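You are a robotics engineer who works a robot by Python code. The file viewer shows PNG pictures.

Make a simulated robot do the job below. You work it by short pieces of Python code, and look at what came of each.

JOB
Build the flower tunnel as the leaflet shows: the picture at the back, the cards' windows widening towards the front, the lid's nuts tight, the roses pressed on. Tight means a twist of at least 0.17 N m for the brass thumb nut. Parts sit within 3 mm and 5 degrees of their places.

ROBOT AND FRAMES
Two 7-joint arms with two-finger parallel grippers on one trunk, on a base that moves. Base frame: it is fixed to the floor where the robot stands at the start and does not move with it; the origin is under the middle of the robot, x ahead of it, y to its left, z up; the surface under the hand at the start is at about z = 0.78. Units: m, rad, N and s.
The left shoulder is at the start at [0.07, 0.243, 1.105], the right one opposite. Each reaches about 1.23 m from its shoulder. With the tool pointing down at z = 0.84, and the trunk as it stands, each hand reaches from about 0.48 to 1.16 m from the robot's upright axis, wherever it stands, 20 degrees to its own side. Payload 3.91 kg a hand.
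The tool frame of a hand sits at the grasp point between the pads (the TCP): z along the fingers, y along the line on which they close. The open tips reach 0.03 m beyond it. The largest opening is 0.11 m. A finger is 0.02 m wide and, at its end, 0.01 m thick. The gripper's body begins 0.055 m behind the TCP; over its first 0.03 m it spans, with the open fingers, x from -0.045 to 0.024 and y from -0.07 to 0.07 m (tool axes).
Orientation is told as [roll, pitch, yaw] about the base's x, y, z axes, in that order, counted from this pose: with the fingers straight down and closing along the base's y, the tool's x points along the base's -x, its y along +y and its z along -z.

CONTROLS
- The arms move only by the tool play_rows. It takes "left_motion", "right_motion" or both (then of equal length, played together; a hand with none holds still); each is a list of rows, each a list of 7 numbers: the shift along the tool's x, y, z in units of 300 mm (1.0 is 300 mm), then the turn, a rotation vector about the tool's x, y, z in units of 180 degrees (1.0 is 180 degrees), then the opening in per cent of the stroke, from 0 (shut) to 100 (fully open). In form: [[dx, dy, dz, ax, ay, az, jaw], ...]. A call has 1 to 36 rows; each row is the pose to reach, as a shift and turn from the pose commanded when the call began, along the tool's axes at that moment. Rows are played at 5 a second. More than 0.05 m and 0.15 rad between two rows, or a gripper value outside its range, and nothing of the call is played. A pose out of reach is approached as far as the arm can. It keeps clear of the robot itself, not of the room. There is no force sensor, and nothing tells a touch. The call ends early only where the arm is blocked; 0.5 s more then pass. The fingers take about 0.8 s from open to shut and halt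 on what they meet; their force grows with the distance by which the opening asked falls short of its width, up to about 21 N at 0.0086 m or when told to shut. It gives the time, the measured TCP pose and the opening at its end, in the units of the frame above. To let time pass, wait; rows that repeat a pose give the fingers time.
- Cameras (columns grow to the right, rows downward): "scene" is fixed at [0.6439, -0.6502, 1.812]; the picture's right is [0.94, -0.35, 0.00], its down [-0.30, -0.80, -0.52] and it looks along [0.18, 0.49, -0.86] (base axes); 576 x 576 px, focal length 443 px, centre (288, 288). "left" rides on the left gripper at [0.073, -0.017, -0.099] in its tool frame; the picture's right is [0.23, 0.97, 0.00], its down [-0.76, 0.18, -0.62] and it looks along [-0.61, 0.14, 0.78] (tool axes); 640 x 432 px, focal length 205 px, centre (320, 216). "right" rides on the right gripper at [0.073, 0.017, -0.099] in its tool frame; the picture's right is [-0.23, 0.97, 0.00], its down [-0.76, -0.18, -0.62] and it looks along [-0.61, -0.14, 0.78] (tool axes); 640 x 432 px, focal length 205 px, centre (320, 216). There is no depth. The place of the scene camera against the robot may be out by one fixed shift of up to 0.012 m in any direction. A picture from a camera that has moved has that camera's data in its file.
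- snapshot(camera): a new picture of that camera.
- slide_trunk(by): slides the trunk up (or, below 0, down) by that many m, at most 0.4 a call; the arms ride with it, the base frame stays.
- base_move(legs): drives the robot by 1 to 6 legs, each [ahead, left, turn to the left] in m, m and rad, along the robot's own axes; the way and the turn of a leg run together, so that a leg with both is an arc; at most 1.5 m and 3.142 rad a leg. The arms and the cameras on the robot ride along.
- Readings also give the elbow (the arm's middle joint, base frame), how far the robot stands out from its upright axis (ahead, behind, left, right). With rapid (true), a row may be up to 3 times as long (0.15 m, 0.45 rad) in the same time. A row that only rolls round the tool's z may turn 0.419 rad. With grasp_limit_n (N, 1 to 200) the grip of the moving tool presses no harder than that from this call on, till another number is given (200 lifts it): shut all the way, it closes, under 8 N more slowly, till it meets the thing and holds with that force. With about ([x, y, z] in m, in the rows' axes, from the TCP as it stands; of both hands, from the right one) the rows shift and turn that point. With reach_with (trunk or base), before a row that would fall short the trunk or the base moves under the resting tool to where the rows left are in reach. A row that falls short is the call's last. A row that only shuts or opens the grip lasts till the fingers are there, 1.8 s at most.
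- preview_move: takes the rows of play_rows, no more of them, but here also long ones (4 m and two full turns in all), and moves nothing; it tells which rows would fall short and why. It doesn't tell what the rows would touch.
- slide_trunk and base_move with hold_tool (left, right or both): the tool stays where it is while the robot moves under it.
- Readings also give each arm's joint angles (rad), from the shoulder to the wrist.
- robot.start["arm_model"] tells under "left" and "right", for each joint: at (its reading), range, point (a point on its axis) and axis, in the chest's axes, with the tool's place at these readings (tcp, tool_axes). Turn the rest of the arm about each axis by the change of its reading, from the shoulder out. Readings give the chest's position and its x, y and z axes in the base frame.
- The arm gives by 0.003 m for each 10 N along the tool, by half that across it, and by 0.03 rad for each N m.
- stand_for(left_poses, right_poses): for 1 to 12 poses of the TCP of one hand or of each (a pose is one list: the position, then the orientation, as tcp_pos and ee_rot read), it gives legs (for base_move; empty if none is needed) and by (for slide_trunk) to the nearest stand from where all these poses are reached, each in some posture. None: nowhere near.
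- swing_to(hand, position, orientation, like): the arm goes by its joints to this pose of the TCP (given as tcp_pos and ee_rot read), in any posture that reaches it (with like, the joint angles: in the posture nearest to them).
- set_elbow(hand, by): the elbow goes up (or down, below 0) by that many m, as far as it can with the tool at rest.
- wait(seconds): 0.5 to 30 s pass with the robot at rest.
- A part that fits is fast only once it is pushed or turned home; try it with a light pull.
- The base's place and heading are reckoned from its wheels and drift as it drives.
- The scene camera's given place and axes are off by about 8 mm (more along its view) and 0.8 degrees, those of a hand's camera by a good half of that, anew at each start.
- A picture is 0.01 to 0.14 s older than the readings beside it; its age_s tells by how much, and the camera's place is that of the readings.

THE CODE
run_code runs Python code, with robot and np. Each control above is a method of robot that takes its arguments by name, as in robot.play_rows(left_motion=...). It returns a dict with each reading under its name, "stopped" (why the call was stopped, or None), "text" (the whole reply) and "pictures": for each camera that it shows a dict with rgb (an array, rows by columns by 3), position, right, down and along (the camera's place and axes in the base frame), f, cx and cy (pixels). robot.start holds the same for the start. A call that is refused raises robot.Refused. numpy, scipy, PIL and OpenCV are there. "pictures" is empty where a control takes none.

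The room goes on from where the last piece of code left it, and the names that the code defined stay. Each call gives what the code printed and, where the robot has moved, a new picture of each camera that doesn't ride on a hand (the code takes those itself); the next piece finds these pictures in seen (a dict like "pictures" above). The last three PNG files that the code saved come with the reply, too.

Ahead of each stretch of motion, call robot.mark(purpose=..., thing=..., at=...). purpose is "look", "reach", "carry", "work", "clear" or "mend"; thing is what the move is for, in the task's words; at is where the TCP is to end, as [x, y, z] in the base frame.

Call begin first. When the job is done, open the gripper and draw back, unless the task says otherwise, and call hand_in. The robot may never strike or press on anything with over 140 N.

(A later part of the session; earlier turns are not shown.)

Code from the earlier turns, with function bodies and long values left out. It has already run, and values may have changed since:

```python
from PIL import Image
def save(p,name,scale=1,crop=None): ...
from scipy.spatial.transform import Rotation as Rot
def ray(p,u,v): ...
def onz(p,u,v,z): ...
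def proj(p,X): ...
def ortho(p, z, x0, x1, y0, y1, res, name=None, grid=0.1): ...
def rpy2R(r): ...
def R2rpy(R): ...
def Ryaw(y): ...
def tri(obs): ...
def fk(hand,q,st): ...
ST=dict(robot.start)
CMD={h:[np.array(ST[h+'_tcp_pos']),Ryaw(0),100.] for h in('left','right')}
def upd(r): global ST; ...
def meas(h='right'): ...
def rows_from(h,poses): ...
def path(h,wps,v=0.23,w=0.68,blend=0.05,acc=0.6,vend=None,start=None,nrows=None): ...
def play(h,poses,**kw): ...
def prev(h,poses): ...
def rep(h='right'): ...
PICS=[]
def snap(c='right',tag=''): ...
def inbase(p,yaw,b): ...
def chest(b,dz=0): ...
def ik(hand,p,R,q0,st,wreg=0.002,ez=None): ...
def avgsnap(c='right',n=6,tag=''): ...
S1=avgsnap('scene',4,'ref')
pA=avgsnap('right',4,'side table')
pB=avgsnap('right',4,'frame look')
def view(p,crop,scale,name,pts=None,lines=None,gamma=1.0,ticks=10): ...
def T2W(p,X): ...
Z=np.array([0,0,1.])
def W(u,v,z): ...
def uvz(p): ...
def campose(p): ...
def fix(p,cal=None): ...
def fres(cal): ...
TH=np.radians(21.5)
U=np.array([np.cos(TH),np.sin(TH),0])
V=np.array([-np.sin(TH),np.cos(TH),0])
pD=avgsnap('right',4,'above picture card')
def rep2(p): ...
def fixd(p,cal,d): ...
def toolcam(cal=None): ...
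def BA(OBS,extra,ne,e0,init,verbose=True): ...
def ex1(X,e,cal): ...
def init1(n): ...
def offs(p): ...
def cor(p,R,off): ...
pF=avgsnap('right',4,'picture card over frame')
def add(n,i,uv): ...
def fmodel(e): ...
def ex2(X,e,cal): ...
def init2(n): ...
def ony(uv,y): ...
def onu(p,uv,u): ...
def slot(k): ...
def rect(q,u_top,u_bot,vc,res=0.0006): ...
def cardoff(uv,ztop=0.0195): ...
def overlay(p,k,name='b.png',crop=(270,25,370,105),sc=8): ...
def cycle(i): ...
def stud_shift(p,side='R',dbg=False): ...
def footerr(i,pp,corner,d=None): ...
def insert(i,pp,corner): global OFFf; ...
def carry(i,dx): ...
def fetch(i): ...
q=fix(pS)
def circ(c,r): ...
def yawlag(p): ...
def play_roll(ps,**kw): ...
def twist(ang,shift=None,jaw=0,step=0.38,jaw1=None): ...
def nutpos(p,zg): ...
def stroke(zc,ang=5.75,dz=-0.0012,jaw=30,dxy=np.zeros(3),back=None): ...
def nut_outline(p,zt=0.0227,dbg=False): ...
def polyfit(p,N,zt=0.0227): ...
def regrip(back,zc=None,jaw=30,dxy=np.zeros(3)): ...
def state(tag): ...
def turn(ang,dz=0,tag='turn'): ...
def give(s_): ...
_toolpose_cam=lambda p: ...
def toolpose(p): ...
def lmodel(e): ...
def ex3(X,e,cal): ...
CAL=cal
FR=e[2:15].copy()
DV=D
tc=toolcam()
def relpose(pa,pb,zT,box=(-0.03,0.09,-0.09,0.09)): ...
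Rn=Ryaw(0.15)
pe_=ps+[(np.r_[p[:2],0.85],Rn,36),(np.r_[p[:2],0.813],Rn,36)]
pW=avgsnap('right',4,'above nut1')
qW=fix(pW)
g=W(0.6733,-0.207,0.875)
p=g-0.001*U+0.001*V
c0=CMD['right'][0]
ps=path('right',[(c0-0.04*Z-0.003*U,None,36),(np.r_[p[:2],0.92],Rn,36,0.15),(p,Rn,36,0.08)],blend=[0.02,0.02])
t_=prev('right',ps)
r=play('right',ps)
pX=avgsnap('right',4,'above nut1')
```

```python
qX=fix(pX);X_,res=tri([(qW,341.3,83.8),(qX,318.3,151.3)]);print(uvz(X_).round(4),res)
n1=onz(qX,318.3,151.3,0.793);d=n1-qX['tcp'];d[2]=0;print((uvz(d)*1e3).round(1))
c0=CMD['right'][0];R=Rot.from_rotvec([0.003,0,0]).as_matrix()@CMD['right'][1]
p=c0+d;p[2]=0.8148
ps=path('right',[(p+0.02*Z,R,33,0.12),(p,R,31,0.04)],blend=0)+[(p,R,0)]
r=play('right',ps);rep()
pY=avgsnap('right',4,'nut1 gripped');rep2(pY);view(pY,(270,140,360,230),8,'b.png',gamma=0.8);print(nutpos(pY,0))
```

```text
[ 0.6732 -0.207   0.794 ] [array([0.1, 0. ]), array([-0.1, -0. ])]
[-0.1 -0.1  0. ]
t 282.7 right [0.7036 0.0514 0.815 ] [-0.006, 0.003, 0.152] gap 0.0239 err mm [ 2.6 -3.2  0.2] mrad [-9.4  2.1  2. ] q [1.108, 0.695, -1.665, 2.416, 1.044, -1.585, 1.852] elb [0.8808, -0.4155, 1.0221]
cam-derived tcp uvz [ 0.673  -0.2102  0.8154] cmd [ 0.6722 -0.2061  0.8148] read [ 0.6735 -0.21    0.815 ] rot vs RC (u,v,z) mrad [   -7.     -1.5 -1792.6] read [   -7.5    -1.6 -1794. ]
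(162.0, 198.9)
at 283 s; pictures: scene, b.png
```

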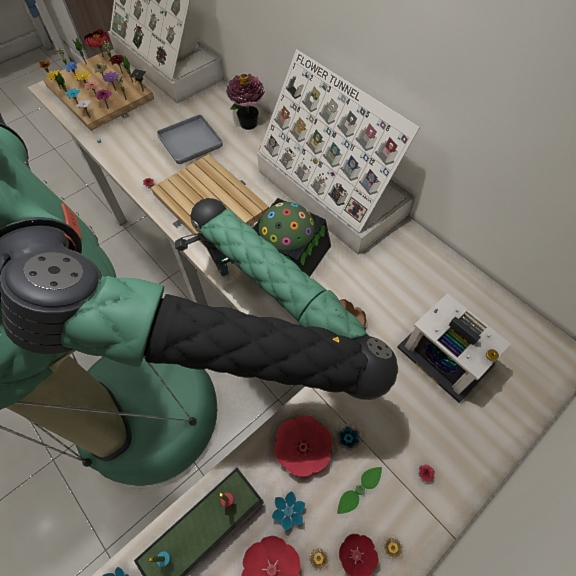

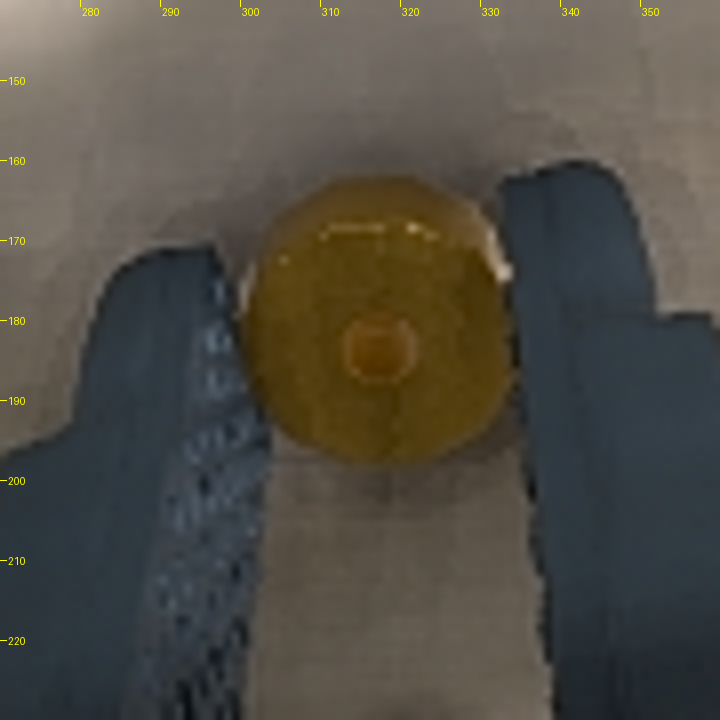

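```python
nT=onz(tc,317.5,183.8,0.0212);print(nT)
M=fmodel(FR);stud=M['Lst'];R1=Ryaw(3.56)
g=stud+(0.0342+0.025)*Z-R1@np.r_[nT[:2],0]
p=g-0.002*U+0.001*V-0.001*Z;c0=CMD['right'][0]
robot.mark(purpose='carry',thing='second brass thumb nut, onto the left stud',at=[float(x) for x in np.r_[g[:2],0.952]])
ps=path('right',[(c0+0.015*Z,None,0,0.08),(np.r_[c0[:2],0.92],None,0),(W(0.75,-0.33,1.01),Ryaw(1.2),0),(np.r_[p[:2],1.02],R1,0),(p,R1,0,0.05)],blend=[0,0.04,0.07,0.025],w=0.72)
t_=prev('right',ps);print(len(ps),t_);assert 'every row' in t_
def play(h,poses,**kw):
    for i in range(0,len(poses),36):
        ch=poses[i:i+36]
        r=upd(robot.play_rows(**{h+'_motion':rows_from(h,ch)},**kw))
        CMD[h]=[ch[-1][0].copy(),ch[-1][1].copy(),ch[-1][2]]
        if r['stopped'] or 'out of reach' in r['text']:
            print('STOPPED',r['stopped'],r['text']);CMD[h][0],CMD[h][1]=meas(h);raise RuntimeError('move ended early')
    return r
r=play('right',ps);rep()
pS2=avgsnap('right',4,'nut1 above stud');q=fix(pS2);view(q,(295,140,345,205),15,'b.png',gamma=0.7,pts=[stud,stud-0.01*Z],ticks=5);save(pS2,'r.png',1.5)
```

```text
[0.00073852 0.00022257 0.0212    ]
33 right hand would fall short: row 26, 27, 28, 29, 30, 31, 32, 33 (row 26: joint 6, 7 at its end (1 is at the shoulder); short by 0.002 m and 0.785 rad; another posture of the arm reaches the last pose; with reach_with the robot looks for a place from which the rows are in reach)
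Traceback (most recent call last):
  File "code75", line 8, in <module>
    t_=prev('right',ps);print(len(ps),t_);assert 'every row' in t_
                                                 ^^^^^^^^^^^^^^^^^
AssertionError
at 283 s; pictures: scene
```

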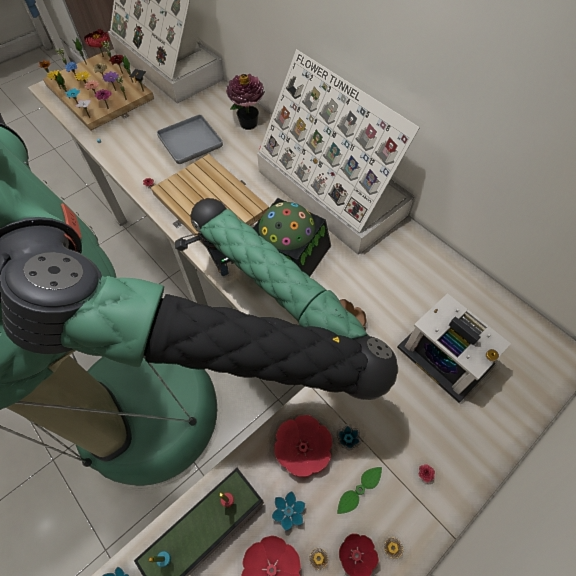

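```python
def rows_from(h,poses):
    p0,Rc,_=CMD[h]; out=[];last=np.zeros(3)
    for p,R,j in poses:
        rv=Rot.from_matrix(Rc.T@R).as_rotvec();n=np.linalg.norm(rv)
        if n>1e-6:
            alt=rv*(1-2*np.pi/n)
            if np.linalg.norm(alt-last)<np.linalg.norm(rv-last): rv=alt
        last=rv
        out.append([float(x) for x in np.r_[Rc.T@(p-p0)/0.3,rv/np.pi,np.clip(j,0,100)]])
    return out
def play(h,poses,**kw):
    for i in range(0,len(poses),36):
        ch=poses[i:i+36]
        r=upd(robot.play_rows(**{h+'_motion':rows_from(h,ch)},**kw))
        CMD[h]=[ch[-1][0].copy(),ch[-1][1].copy(),ch[-1][2]]
        if r['stopped'] or 'out of reach' in r['text']:
            print('STOPPED',r['stopped'],r['text']);CMD[h][0],CMD[h][1]=meas(h);raise RuntimeError('move ended early')
    return r
t_=prev('right',ps);print(len(ps),t_);assert 'every row' in t_
r=play('right',ps);rep()
pS2=avgsnap('right',4,'nut1 above stud');q=fix(pS2);view(q,(295,140,345,205),15,'b.png',gamma=0.7,pts=[stud,stud-0.01*Z],ticks=5);save(pS2,'r.png',1.5)
```

```text
33 every row is in reach
t 290.4 right [ 1.1222 -0.3104  0.9824] [0.006, -0.001, -2.722] gap 0.0239 err mm [2.3 2.4 1.8] mrad [-5.9 -1.5  1.2] q [1.386, 1.255, -1.436, 1.798, 1.499, -1.545, -2.752] elb [0.747, -0.6459, 1.1923]
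at 290 s; pictures: scene, b.png, r.png
```

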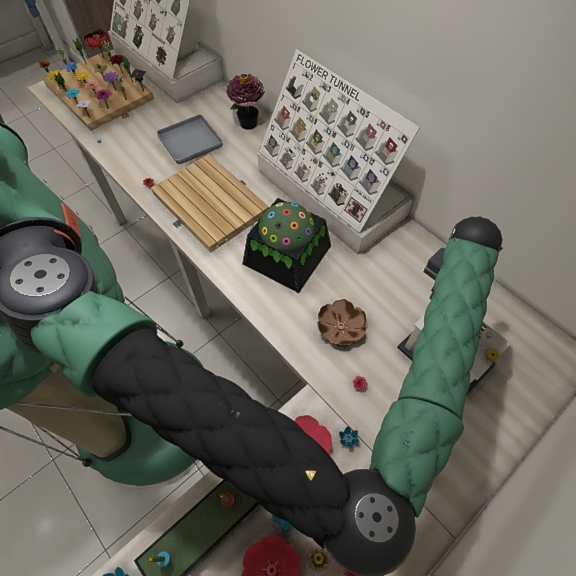

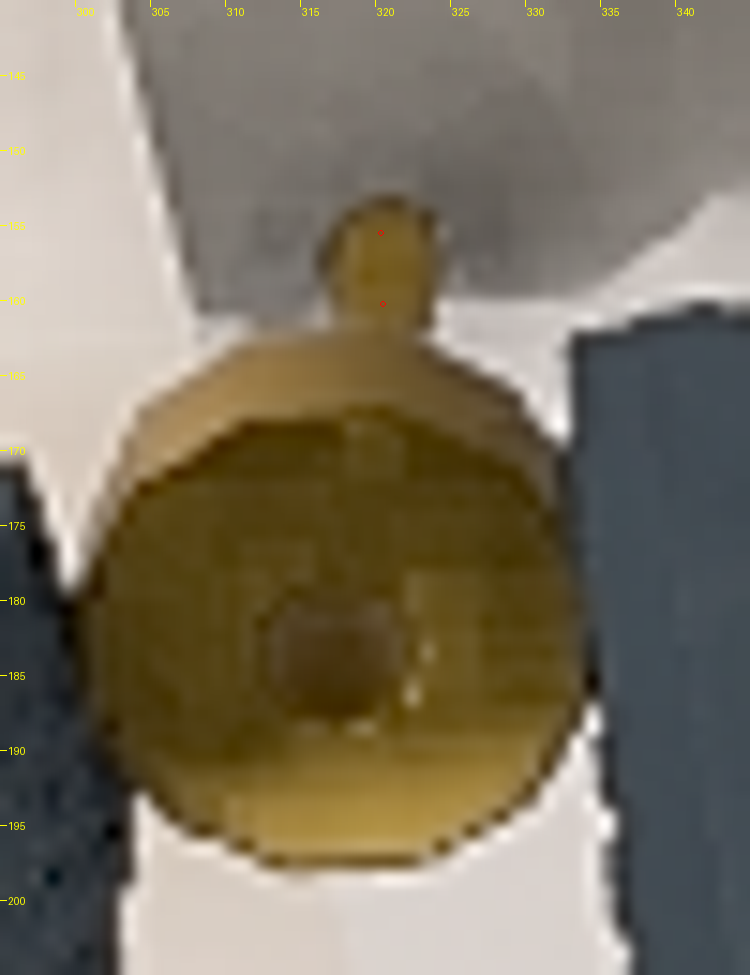

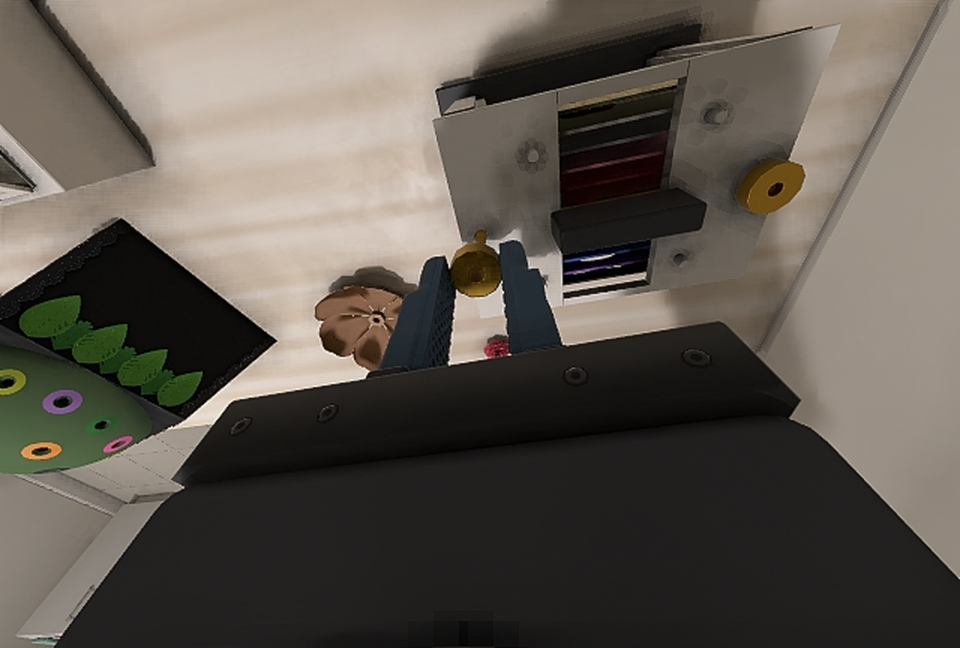

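```python
zt=toolpose(pS2)[0][2];sT=onz(tc,320.3,156.6,zt-0.9123);nT=onz(tc,317.2,183.6,0.0212);print(sT,nT)
Rm=toolpose(pS2)[1];dW=Rm@sT-Rm@np.r_[nT[:2],0.034];dW[2]=0;print((uvz(dW)*1e3).round(1))
c0=CMD['right'][0];R=CMD['right'][1]
p=c0+0.85*dW;p[2]=0.949
ps=path('right',[(p+0.02*Z,R,0,0.05),(p+0.009*Z,R,0,0.04),(p,R,0,0.015)],blend=[0.004,0])
r=play('right',ps);rep()
pT2=state('nut1 on stud');view(pT2,(250,100,400,230),6,'b.png',gamma=0.8);view(pS2,(470,85,560,160),10,'a.png',gamma=0.8)
```

```text
[-0.00053792  0.00203599  0.06968836] [0.0009375  0.00005868 0.0212    ]
[-1.4 -2.3  0. ]
t 292.0 right [ 1.122  -0.3126  0.9519] [0.003, -0.002, -2.72] gap 0.0239 err mm [2.6 2.4 2.9] mrad [-3.6  0.6  3.2] q [1.395, 1.255, -1.496, 1.785, 1.494, -1.492, -2.761] elb [0.7451, -0.6462, 1.1878]
nut1 on stud t 292.0 gap 0.0239 q7 -2.761 cmd yaw -156.0 phase 11.2 (0.17/0.73) (161.4, 198.0) xy err [3.3 1.3] | yaw lag mrad cam 3.5 read 3.2 z cam 0.9517 read 0.9519 cmd 0.9490
at 292 s; pictures: scene, b.png, a.png
```

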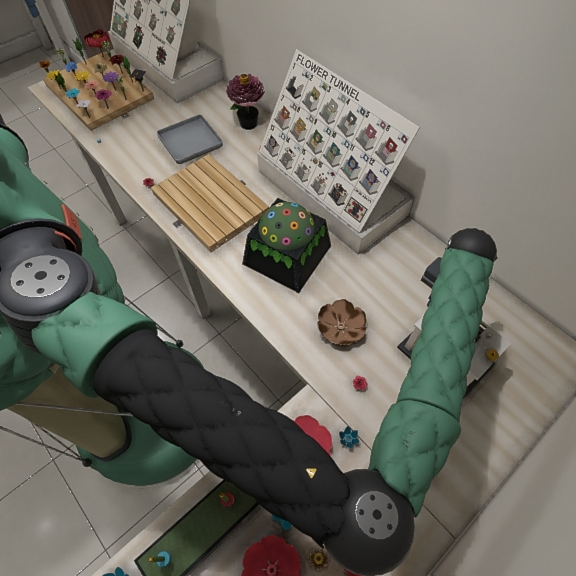

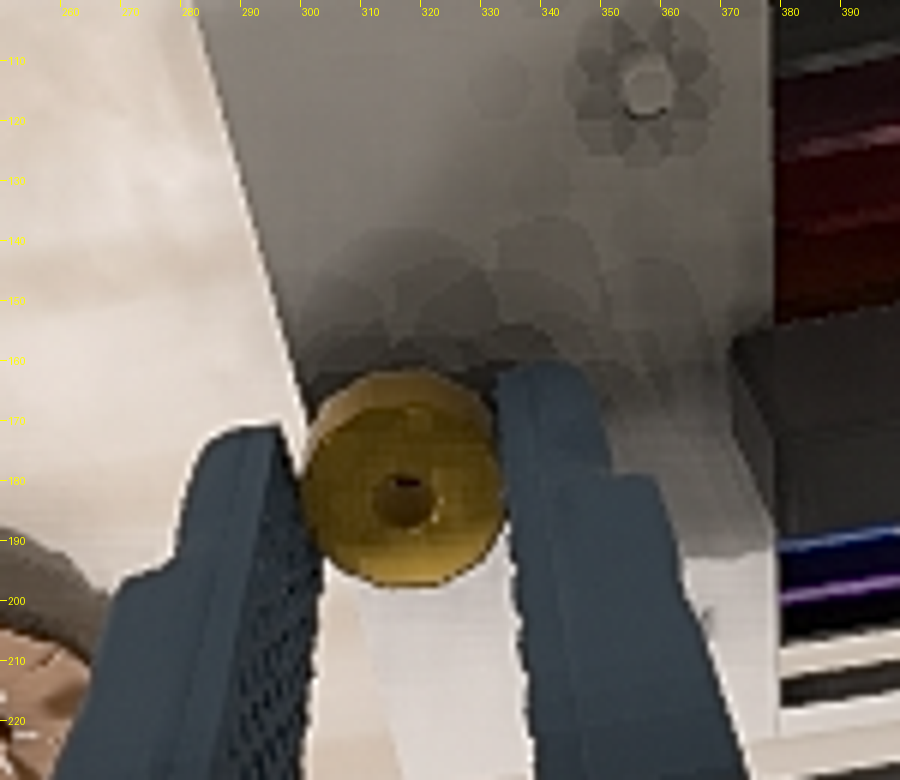

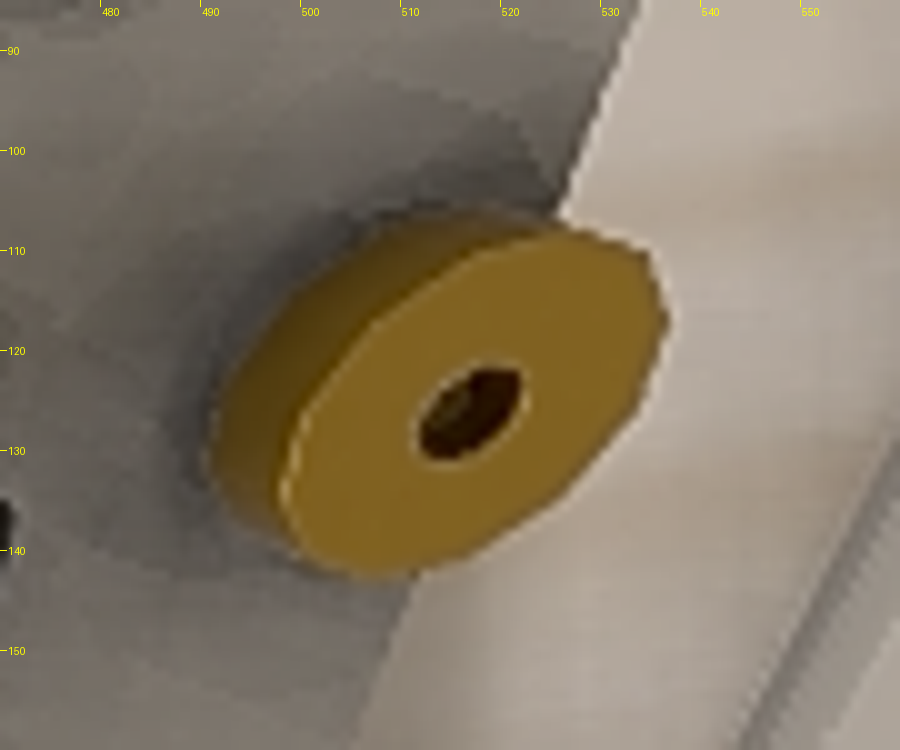

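```python
q=fix(pS2);o,d_=ray(q,517,126.3);A=np.stack([d_,-Z],1);t=np.linalg.lstsq(A,np.r_[M['Rst'][:2],0]-o,rcond=None);print('right nut top z',t[0][1])
robot.mark(purpose='work',thing='screw the left brass thumb nut down',at=[float(x) for x in np.r_[meas()[0][:2],0.946]])
play_roll(twist(-5.65,shift=0.0007*U+0.001*V-0.0012*Z,step=0.40));pa1=state('turn 1')
pg=regrip(5.498,zc=0.9492)
pa2=turn(-5.498,dz=-0.0011,tag='turn 2')
def two(a,b,name='a.png'):
    a=view(a,(260,110,380,220),5,None,gamma=0.7);b=view(b,(260,110,380,220),5,None,gamma=0.7)
    o=Image.new('RGB',(a.width*2,a.height));o.paste(a,(0,0));o.paste(b,(a.width,0));o.save(name)
two(pa1,pa2)
```

```text
right nut top z 0.9260133364478396
turn 1 t 295.7 gap 0.0239 q7 2.878 cmd yaw -119.7 phase 6.2 (0.20/0.94) (162.1, 198.1) xy err [ 3.9 -1. ] | yaw lag mrad cam 10.3 read 9.0 z cam 0.9506 read 0.9501 cmd 0.9478
regrip t 300.0 gap 0.0241 q7 -2.613 cmd yaw -164.7 phase 21.2 (0.24/0.81) (163.0, 199.4) xy err [3.5 0.3] | yaw lag mrad cam 8.6 read 10.2 z cam 0.9492 read 0.9495 cmd 0.9492
turn 2 t 303.4 gap 0.0224 q7 2.889 cmd yaw -119.7 phase 7.5 (0.23/0.79) (162.6, 198.5) xy err [ 4.2 -0.3] | yaw lag mrad cam 2.2 read 3.0 z cam 0.9491 read 0.9497 cmd 0.9481
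at 303 s; pictures: scene, a.png
```

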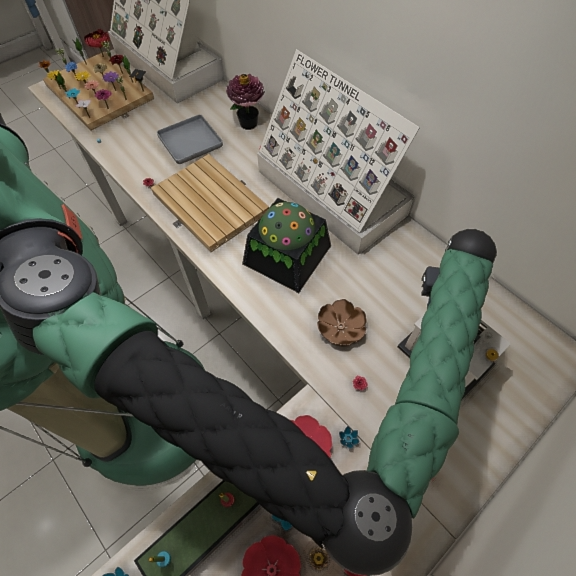

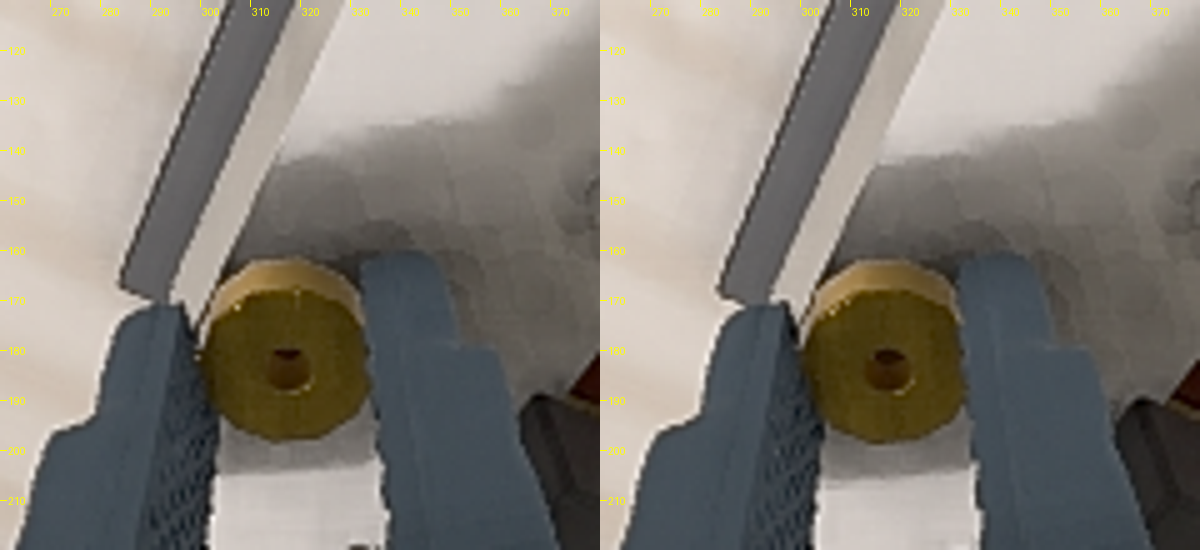

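```python
pg=regrip(5.498,zc=0.9485,dxy=0.0007*U);pa3=turn(-5.498,dz=-0.0011,tag='turn 3')
if ST['right_finger_gap']<0.023:
    pg=regrip(5.498,zc=0.9473);pa4=turn(-5.498,dz=-0.0011,tag='turn 4')
two(pa3,pa4)
```

```text
regrip t 307.8 gap 0.0224 q7 -2.613 cmd yaw -164.7 phase 22.5 (0.26/0.69) (161.7, 198.0) xy err [ 3.7 -0.3] | yaw lag mrad cam 7.0 read 7.2 z cam 0.9506 read 0.9498 cmd 0.9485
turn 3 t 311.3 gap 0.0223 q7 2.887 cmd yaw -119.7 phase 21.2 (0.24/0.73) (162.0, 198.0) xy err [ 4.7 -0.1] | yaw lag mrad cam 3.4 read 5.0 z cam 0.9495 read 0.9501 cmd 0.9474
regrip t 315.8 gap 0.0224 q7 -2.615 cmd yaw -164.7 phase 6.2 (0.24/0.81) (161.4, 198.0) xy err [ 4.2 -0.5] | yaw lag mrad cam 8.1 read 8.2 z cam 0.9493 read 0.9493 cmd 0.9473
turn 4 t 319.2 gap 0.0222 q7 2.887 cmd yaw -119.7 phase 7.5 (0.19/0.84) (161.9, 198.1) xy err [ 3.5 -0.3] | yaw lag mrad cam 2.7 read 3.0 z cam 0.9479 read 0.9481 cmd 0.9462
at 319 s; pictures: scene, a.png
```

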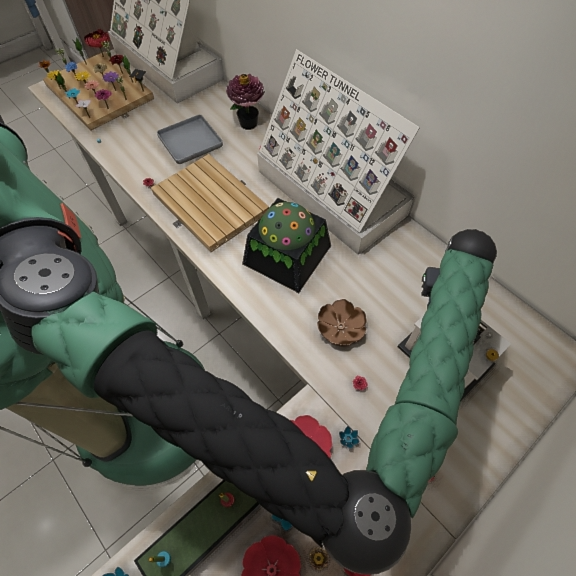

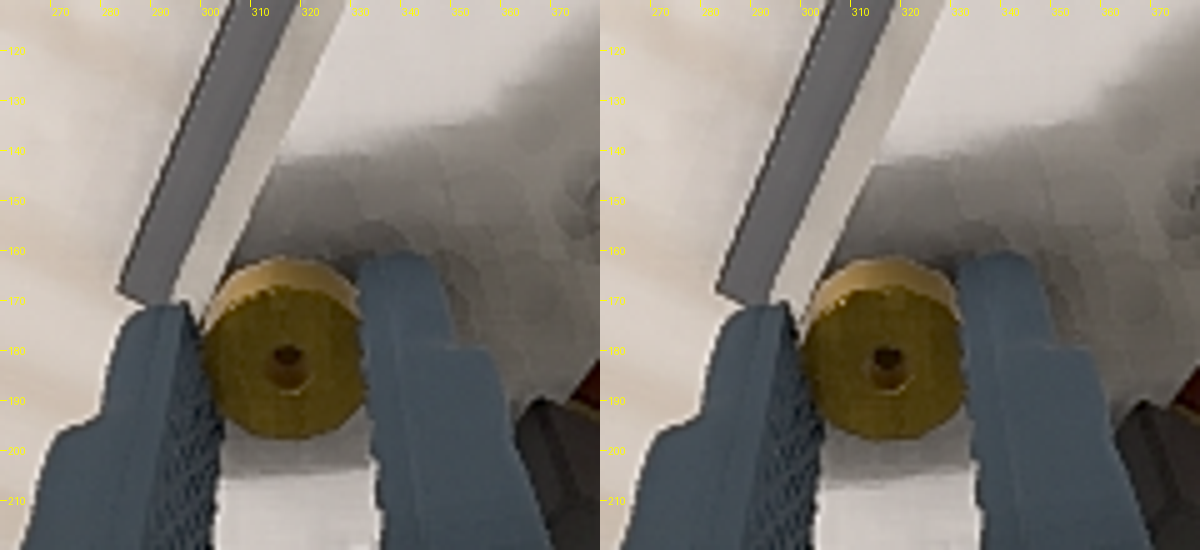

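```python
robot.mark(purpose='work',thing='tighten the left brass thumb nut',at=[float(x) for x in np.r_[meas()[0][:2],0.946]])
pg=regrip(5.498,zc=0.946);f0=polyfit(pg,12)[2]
pa5=turn(np.radians(-190),dz=-0.0008,tag='turn 5a')
two(pg,pa5)
```

```text
regrip t 324.0 gap 0.0225 q7 -2.609 cmd yaw -164.7 phase 22.5 (0.29/0.75) (161.4, 198.0) xy err [ 3.8 -0.4] | yaw lag mrad cam 4.0 read 5.2 z cam 0.9479 read 0.9479 cmd 0.9460
turn 5a t 326.4 gap 0.0222 q7 0.703 cmd yaw 5.3 phase 12.5 (2.80/3.35) (162.2, 198.4) xy err [3.8 0.2] | yaw lag mrad cam 3.4 read 3.1 z cam 0.9471 read 0.9477 cmd 0.9452
at 326 s; pictures: scene, a.png
```

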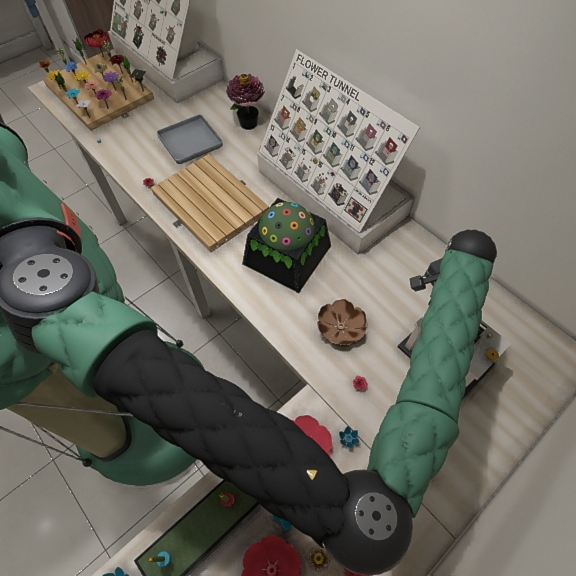

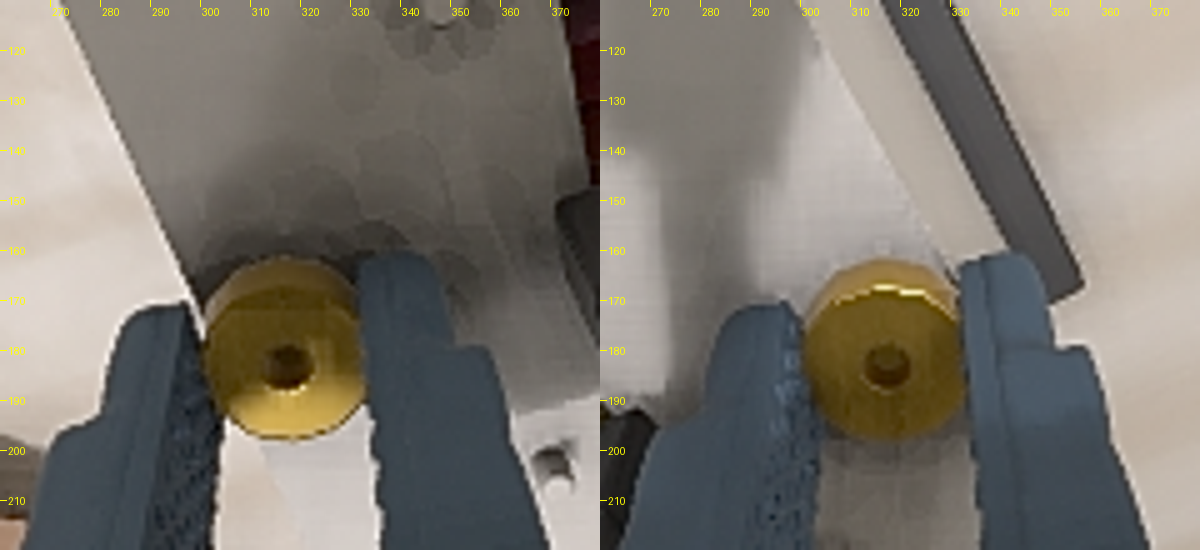

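```python
pa6=turn(np.radians(-125),dz=-0.0003,tag='turn 5b')
two(pa5,pa6)
```

```text
turn 5b t 328.2 gap 0.0231 q7 2.889 cmd yaw -119.7 phase 15.0 (0.19/0.79) (163.0, 199.0) xy err [ 3.7 -0.1] | yaw lag mrad cam 4.2 read 4.8 z cam 0.9458 read 0.9462 cmd 0.9449
at 328 s; pictures: scene, a.png
```

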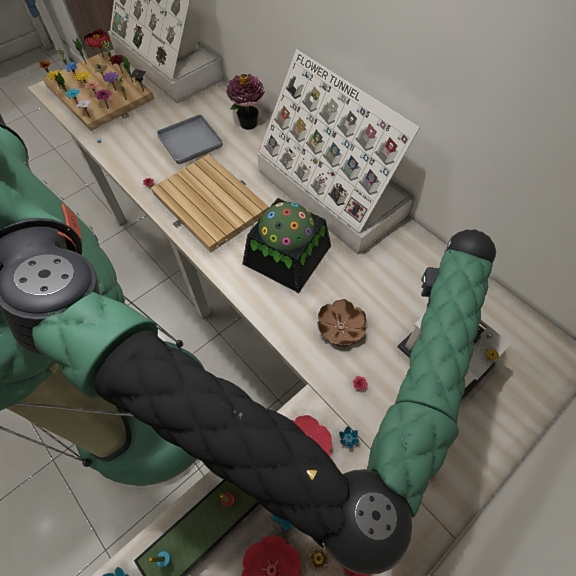

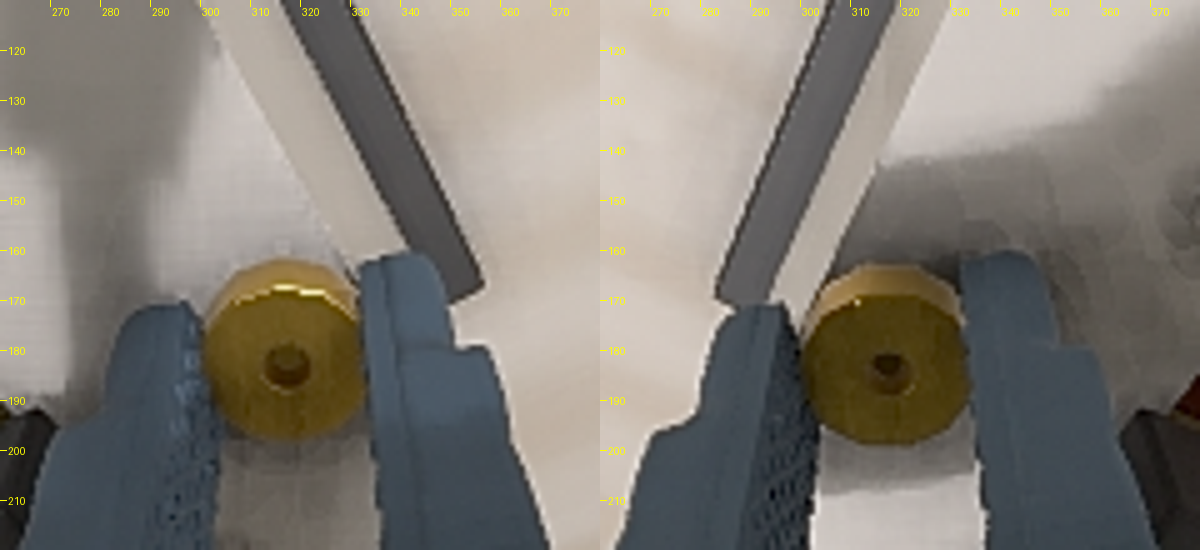

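```python
p1=regrip(np.radians(127.5),zc=0.9452)
p2=turn(np.radians(-12))
two(p1,p2)
```

```text
regrip t 331.2 gap 0.0238 q7 0.661 cmd yaw 7.8 phase 25.0 (2.23/2.58) (160.8, 197.3) xy err [ 4.9 -0.8] | yaw lag mrad cam 6.2 read 7.5 z cam 0.9486 read 0.9492 cmd 0.9452
turn t 332.0 gap 0.0239 q7 0.867 cmd yaw -4.2 phase 7.5 (2.71/3.59) (161.7, 198.0) xy err [ 4.3 -0.1] | yaw lag mrad cam 8.1 read 7.9 z cam 0.9478 read 0.9476 cmd 0.9452
at 332 s; pictures: scene, a.png
```

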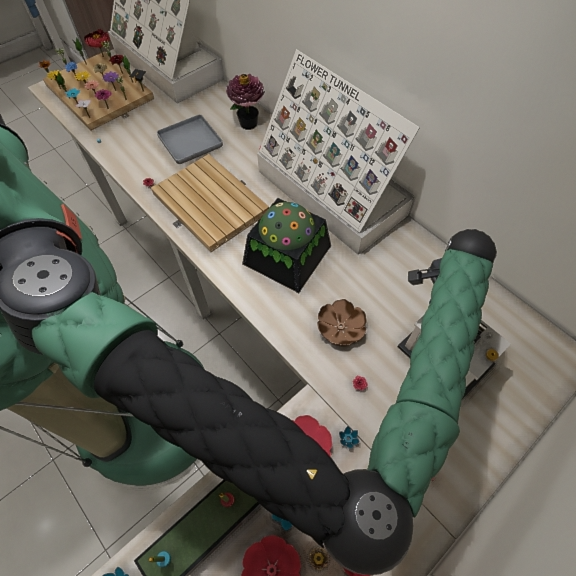

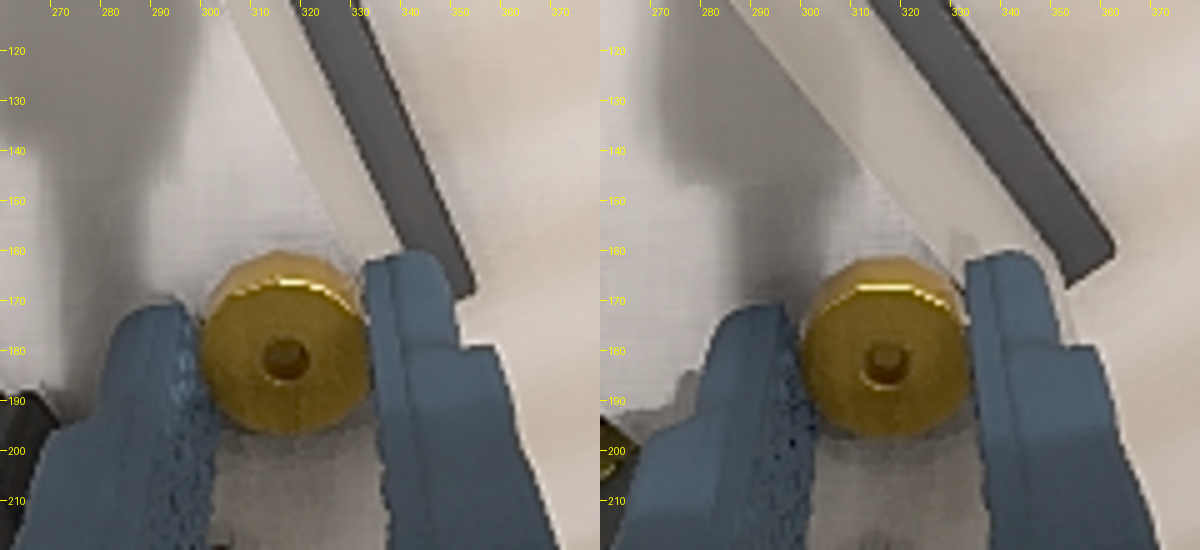

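```python
p0,Rc,_=CMD['right']
play_roll([(p0-0.0005*Z,Rot.from_rotvec([0,0,np.radians(-a)]).as_matrix()@Rc,0) for a in(6,12,18,23,27,30)]);p3=state('final twist')
two(p2,p3)
```

```text
final twist t 333.5 gap 0.0234 q7 1.382 cmd yaw -34.2 phase 12.5 (1.92/2.38) (162.0, 198.4) xy err [3.3 0.1] | yaw lag mrad cam 14.9 read 14.5 z cam 0.9474 read 0.9477 cmd 0.9447
at 334 s; pictures: scene, a.png
```

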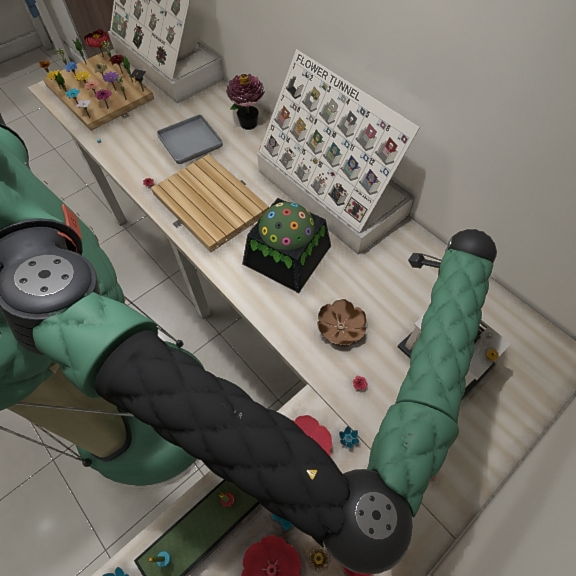

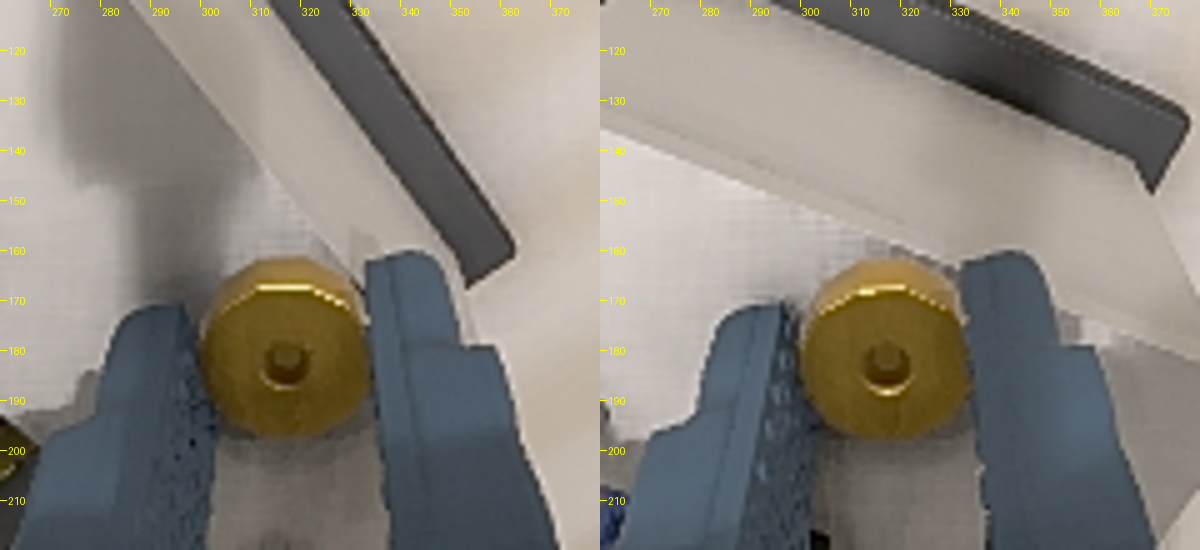

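```python
robot.mark(purpose='clear',thing='left brass thumb nut',at=[float(x) for x in meas()[0]+0.06*Z])
play_roll([(CMD['right'][0],CMD['right'][1],30)]);p4=state('released')
tl=[view(pX,(55,278,95,312),12,None,gamma=0.7,ticks=5),view(pX,(563,272,607,306),12,None,gamma=0.7,ticks=5),view(pD,(162,134,206,168),12,None,gamma=0.8,ticks=5),view(pF,(455,108,495,142),12,None,gamma=0.8,ticks=5),view(pB,(398,122,442,156),12,None,gamma=0.8,ticks=5),view(PICS[75],(182,215,222,249),12,None,gamma=0.8,ticks=5)]
o=Image.new('RGB',(530*3,410*2))
for i,im in enumerate(tl): o.paste(im,(530*(i%3),410*(i//3)))
o.save('a.png')
```

```text
released t 334.3 gap 0.0326 q7 1.396 cmd yaw -34.2 phase 2.5 (3.96/4.39) (161.3, 198.2) xy err [ 3.5 -0.3] | yaw lag mrad cam 3.9 read 4.5 z cam 0.9474 read 0.9475 cmd 0.9447
at 334 s; pictures: scene, a.png
```

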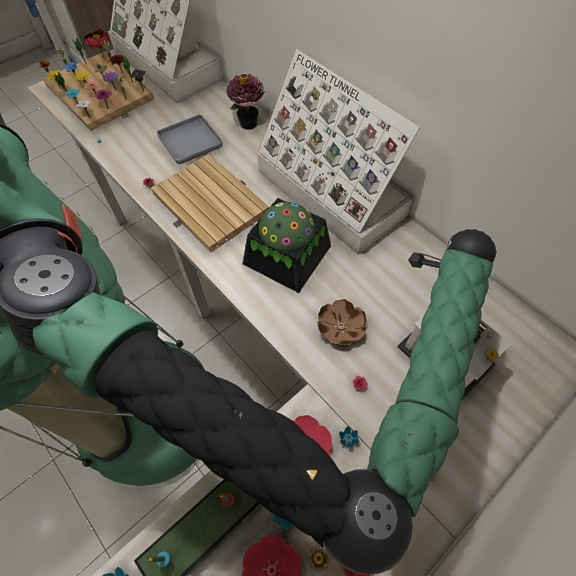

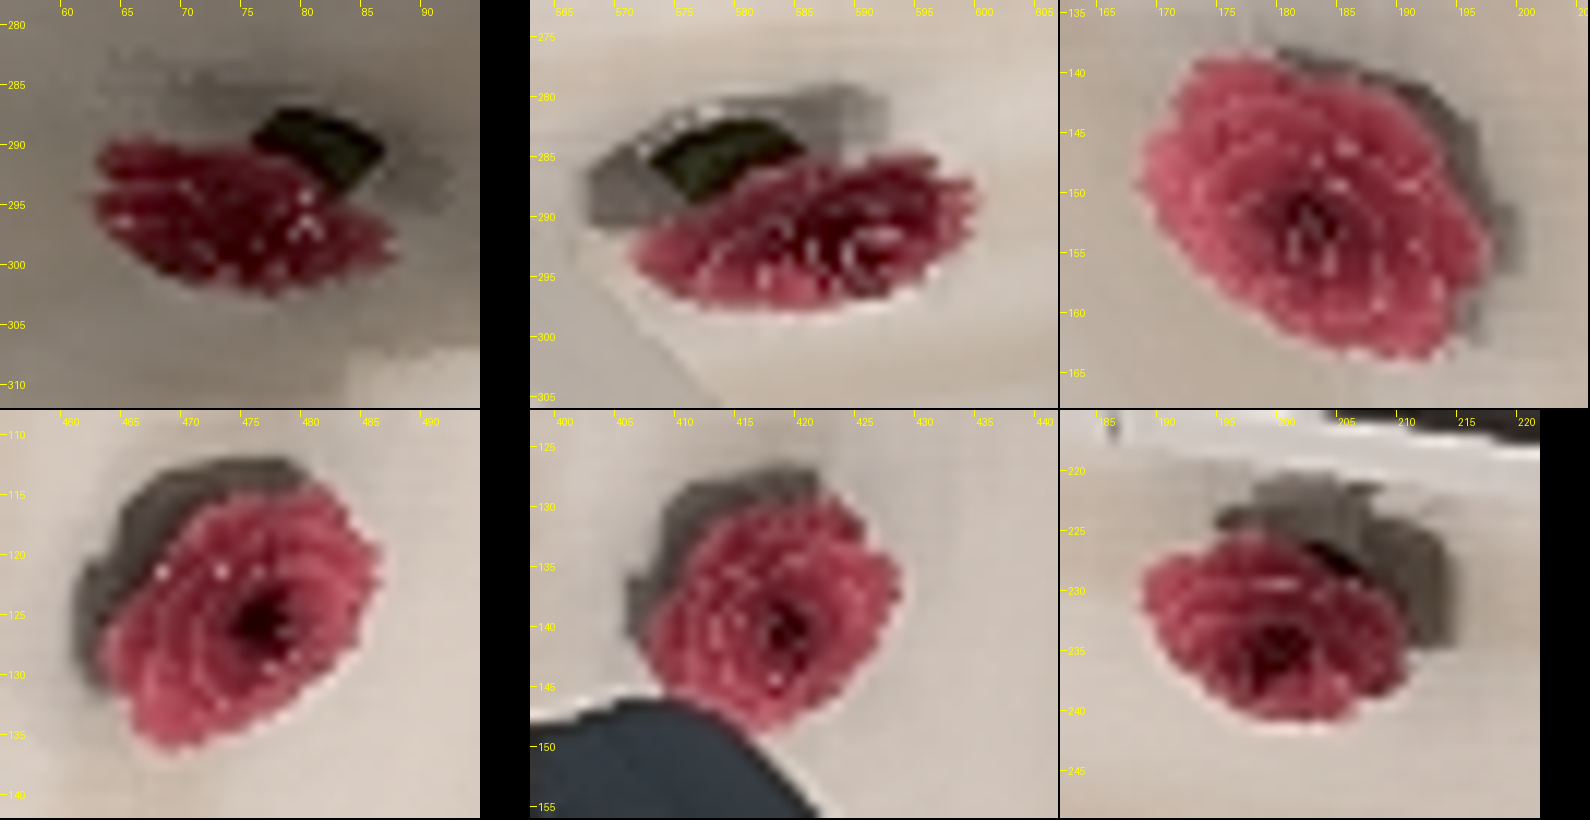

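```python
Qv=lambda p:fixd(p,CAL,DV.get(p['id']))
X2,res=tri([(Qv(pF),476.5,125.7),(Qv(pB),419.3,140.5),(Qv(PICS[75]),200,235.3)]);print('rose2 heart',uvz(X2).round(4),res)
X4,res=tri([(Qv(pD),182.7,152.7),(Qv(pX),588.5,292.5)]);print('rose4 heart',uvz(X4).round(4),res)
def circW(c,r): return np.array([c+r*np.array([np.cos(a),np.sin(a),0]) for a in np.linspace(0,2*np.pi,33)])
def roselines(X_): 
    f=lambda z:np.r_[X_[:2],z]
    return [circW(f(0.781),0.008),circW(f(0.793),0.008),circW(f(0.80),0.018)]
tl=[view(Qv(pX),(55,278,95,312),12,None,gamma=0.7,ticks=5,lines=roselines(X2)),view(Qv(pX),(563,272,607,306),12,None,gamma=0.7,ticks=5,lines=roselines(X4)),view(Qv(pD),(162,134,206,168),12,None,gamma=0.8,ticks=5,lines=roselines(X4)),view(Qv(pF),(455,108,495,142),12,None,gamma=0.8,ticks=5,lines=roselines(X2)),view(Qv(pB),(398,122,442,156),12,None,gamma=0.8,ticks=5,lines=roselines(X2)),view(Qv(PICS[75]),(182,215,222,249),12,None,gamma=0.8,ticks=5,lines=roselines(X2))]
o=Image.new('RGB',(530*3,410*2))
for i,im in enumerate(tl): o.paste(im,(530*(i%3),410*(i//3)))
o.save('a.png')
for n,uv in dict(rose1=(148.5,182),rose2=(360,383),rose3=(426.5,473)).items(): print(n,uvz(onz(S1,*uv,0.803)).round(4))
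print('rose1 from pD',uvz(onz(Qv(pD),454,179,0.803)).round(4),'rose3 from pW',uvz(onz(qW,73,252,0.803)).round(3))
print('box corner',uvz(onz(Qv(pD),208,86.5,0.781)).round(3),uvz(onz(Qv(pD),66,131,0.781)).round(3),'dahlia pot',uvz(onz(Qv(pD),207,230,0.781)).round(3))
```

```text
rose2 heart [ 0.7226 -0.6882  0.7984] [array([ 0.3, -0. ]), array([-0.1, -0.6]), array([-0.7, -0.1])]
rose4 heart [1.0614 0.0783 0.7987] [array([-0.3, -0.2]), array([ 0.2, -0.2])]
rose1 [0.701  0.1914 0.803 ]
rose2 [ 0.72   -0.6935  0.803 ]
rose3 [ 0.6811 -0.9241  0.803 ]
rose1 from pD [0.7007 0.2011 0.803 ] rose3 from pW [ 0.68  -0.895  0.803]
box corner [0.994 0.018 0.781] [1.207 0.021 0.781] dahlia pot [1.124 0.225 0.781]
at 334 s; pictures: a.png
```

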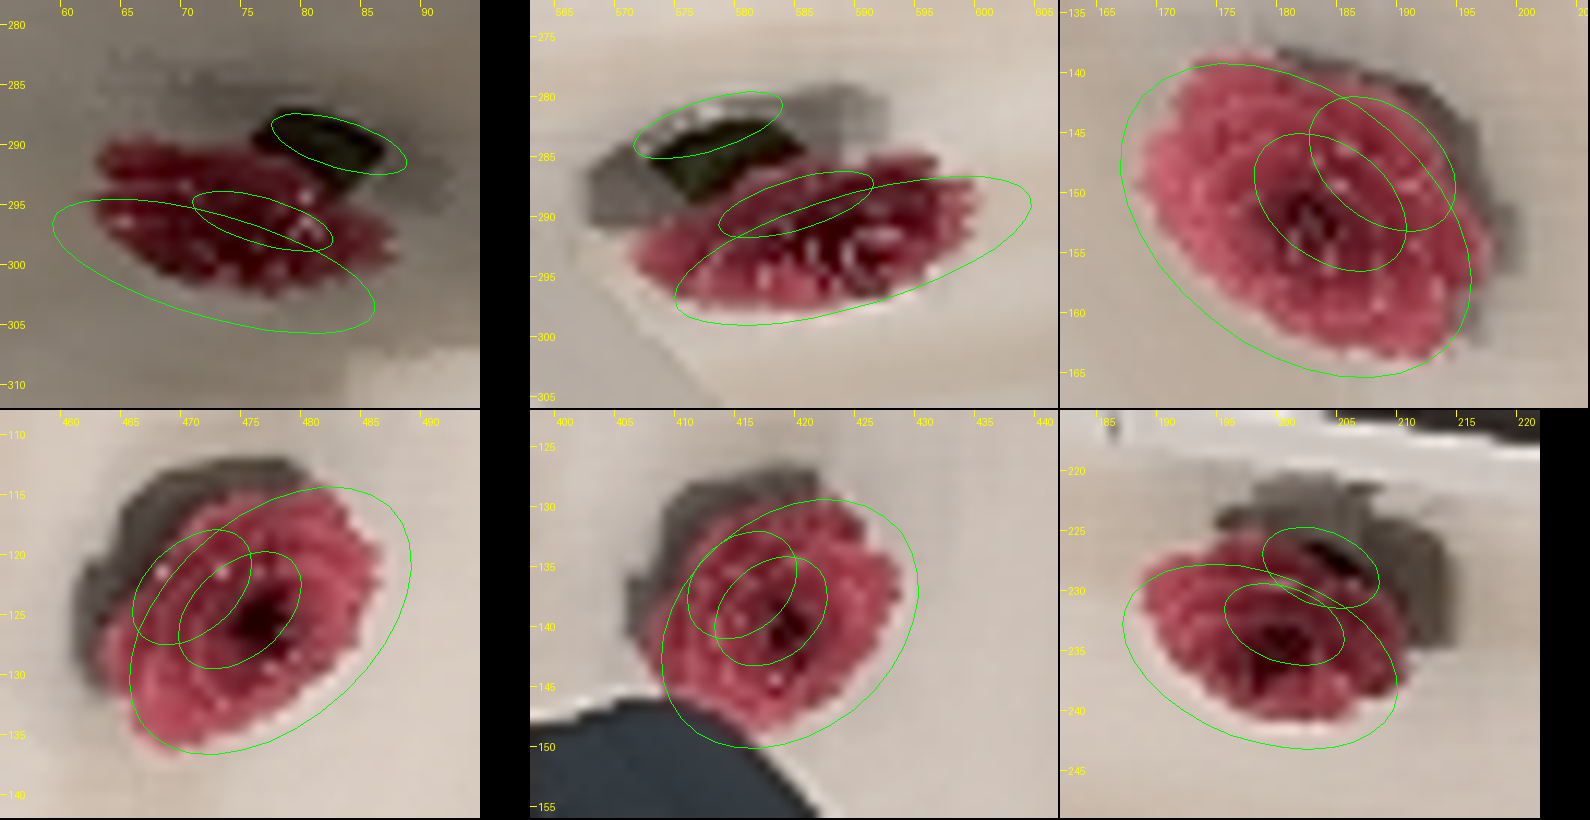

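```python
print('stem tip',tri([(S1,150.5,561),(fix(pA),579,137)])[0].round(3))
RR=Ryaw(TH+0.005)
c0=CMD['right'][0];g=W(0.7226,-0.6882,0.87);p=g-0.003*U-0.001*Z
robot.mark(purpose='reach',thing='first rose',at=[float(x) for x in W(0.7226,-0.6882,0.815)])
ps=path('right',[(np.r_[c0[:2],0.995],None,32),(np.r_[p[:2],0.985],RR,45),(p+0.03*Z,RR,45,0.16),(p,RR,45,0.07)],blend=[0.02,0.06,0])
t_=prev('right',ps+[(np.r_[p[:2],0.84],RR,45),(np.r_[p[:2],0.813],RR,45)]);print(len(ps),t_);assert 'every row' in t_
r=play('right',ps);rep()
pr=avgsnap('right',4,'above rose2');save(pr,'r.png',1.5);view(pr,(275,110,365,200),9,'b.png',gamma=0.8)
```

```text
stem tip [ 0.43  -0.578  0.957]
15 every row is in reach
t 337.7 right [ 0.9258 -0.3768  0.8699] [-0.003, 0.006, 0.382] gap 0.0497 err mm [ 4.  -0.2  0.9] mrad [-5.   4.5  1.8] q [1.112, 1.569, -1.463, 2.169, 1.367, -1.288, 0.518] elb [0.5979, -0.7272, 1.2102]
at 338 s; pictures: scene, r.png, b.png
```

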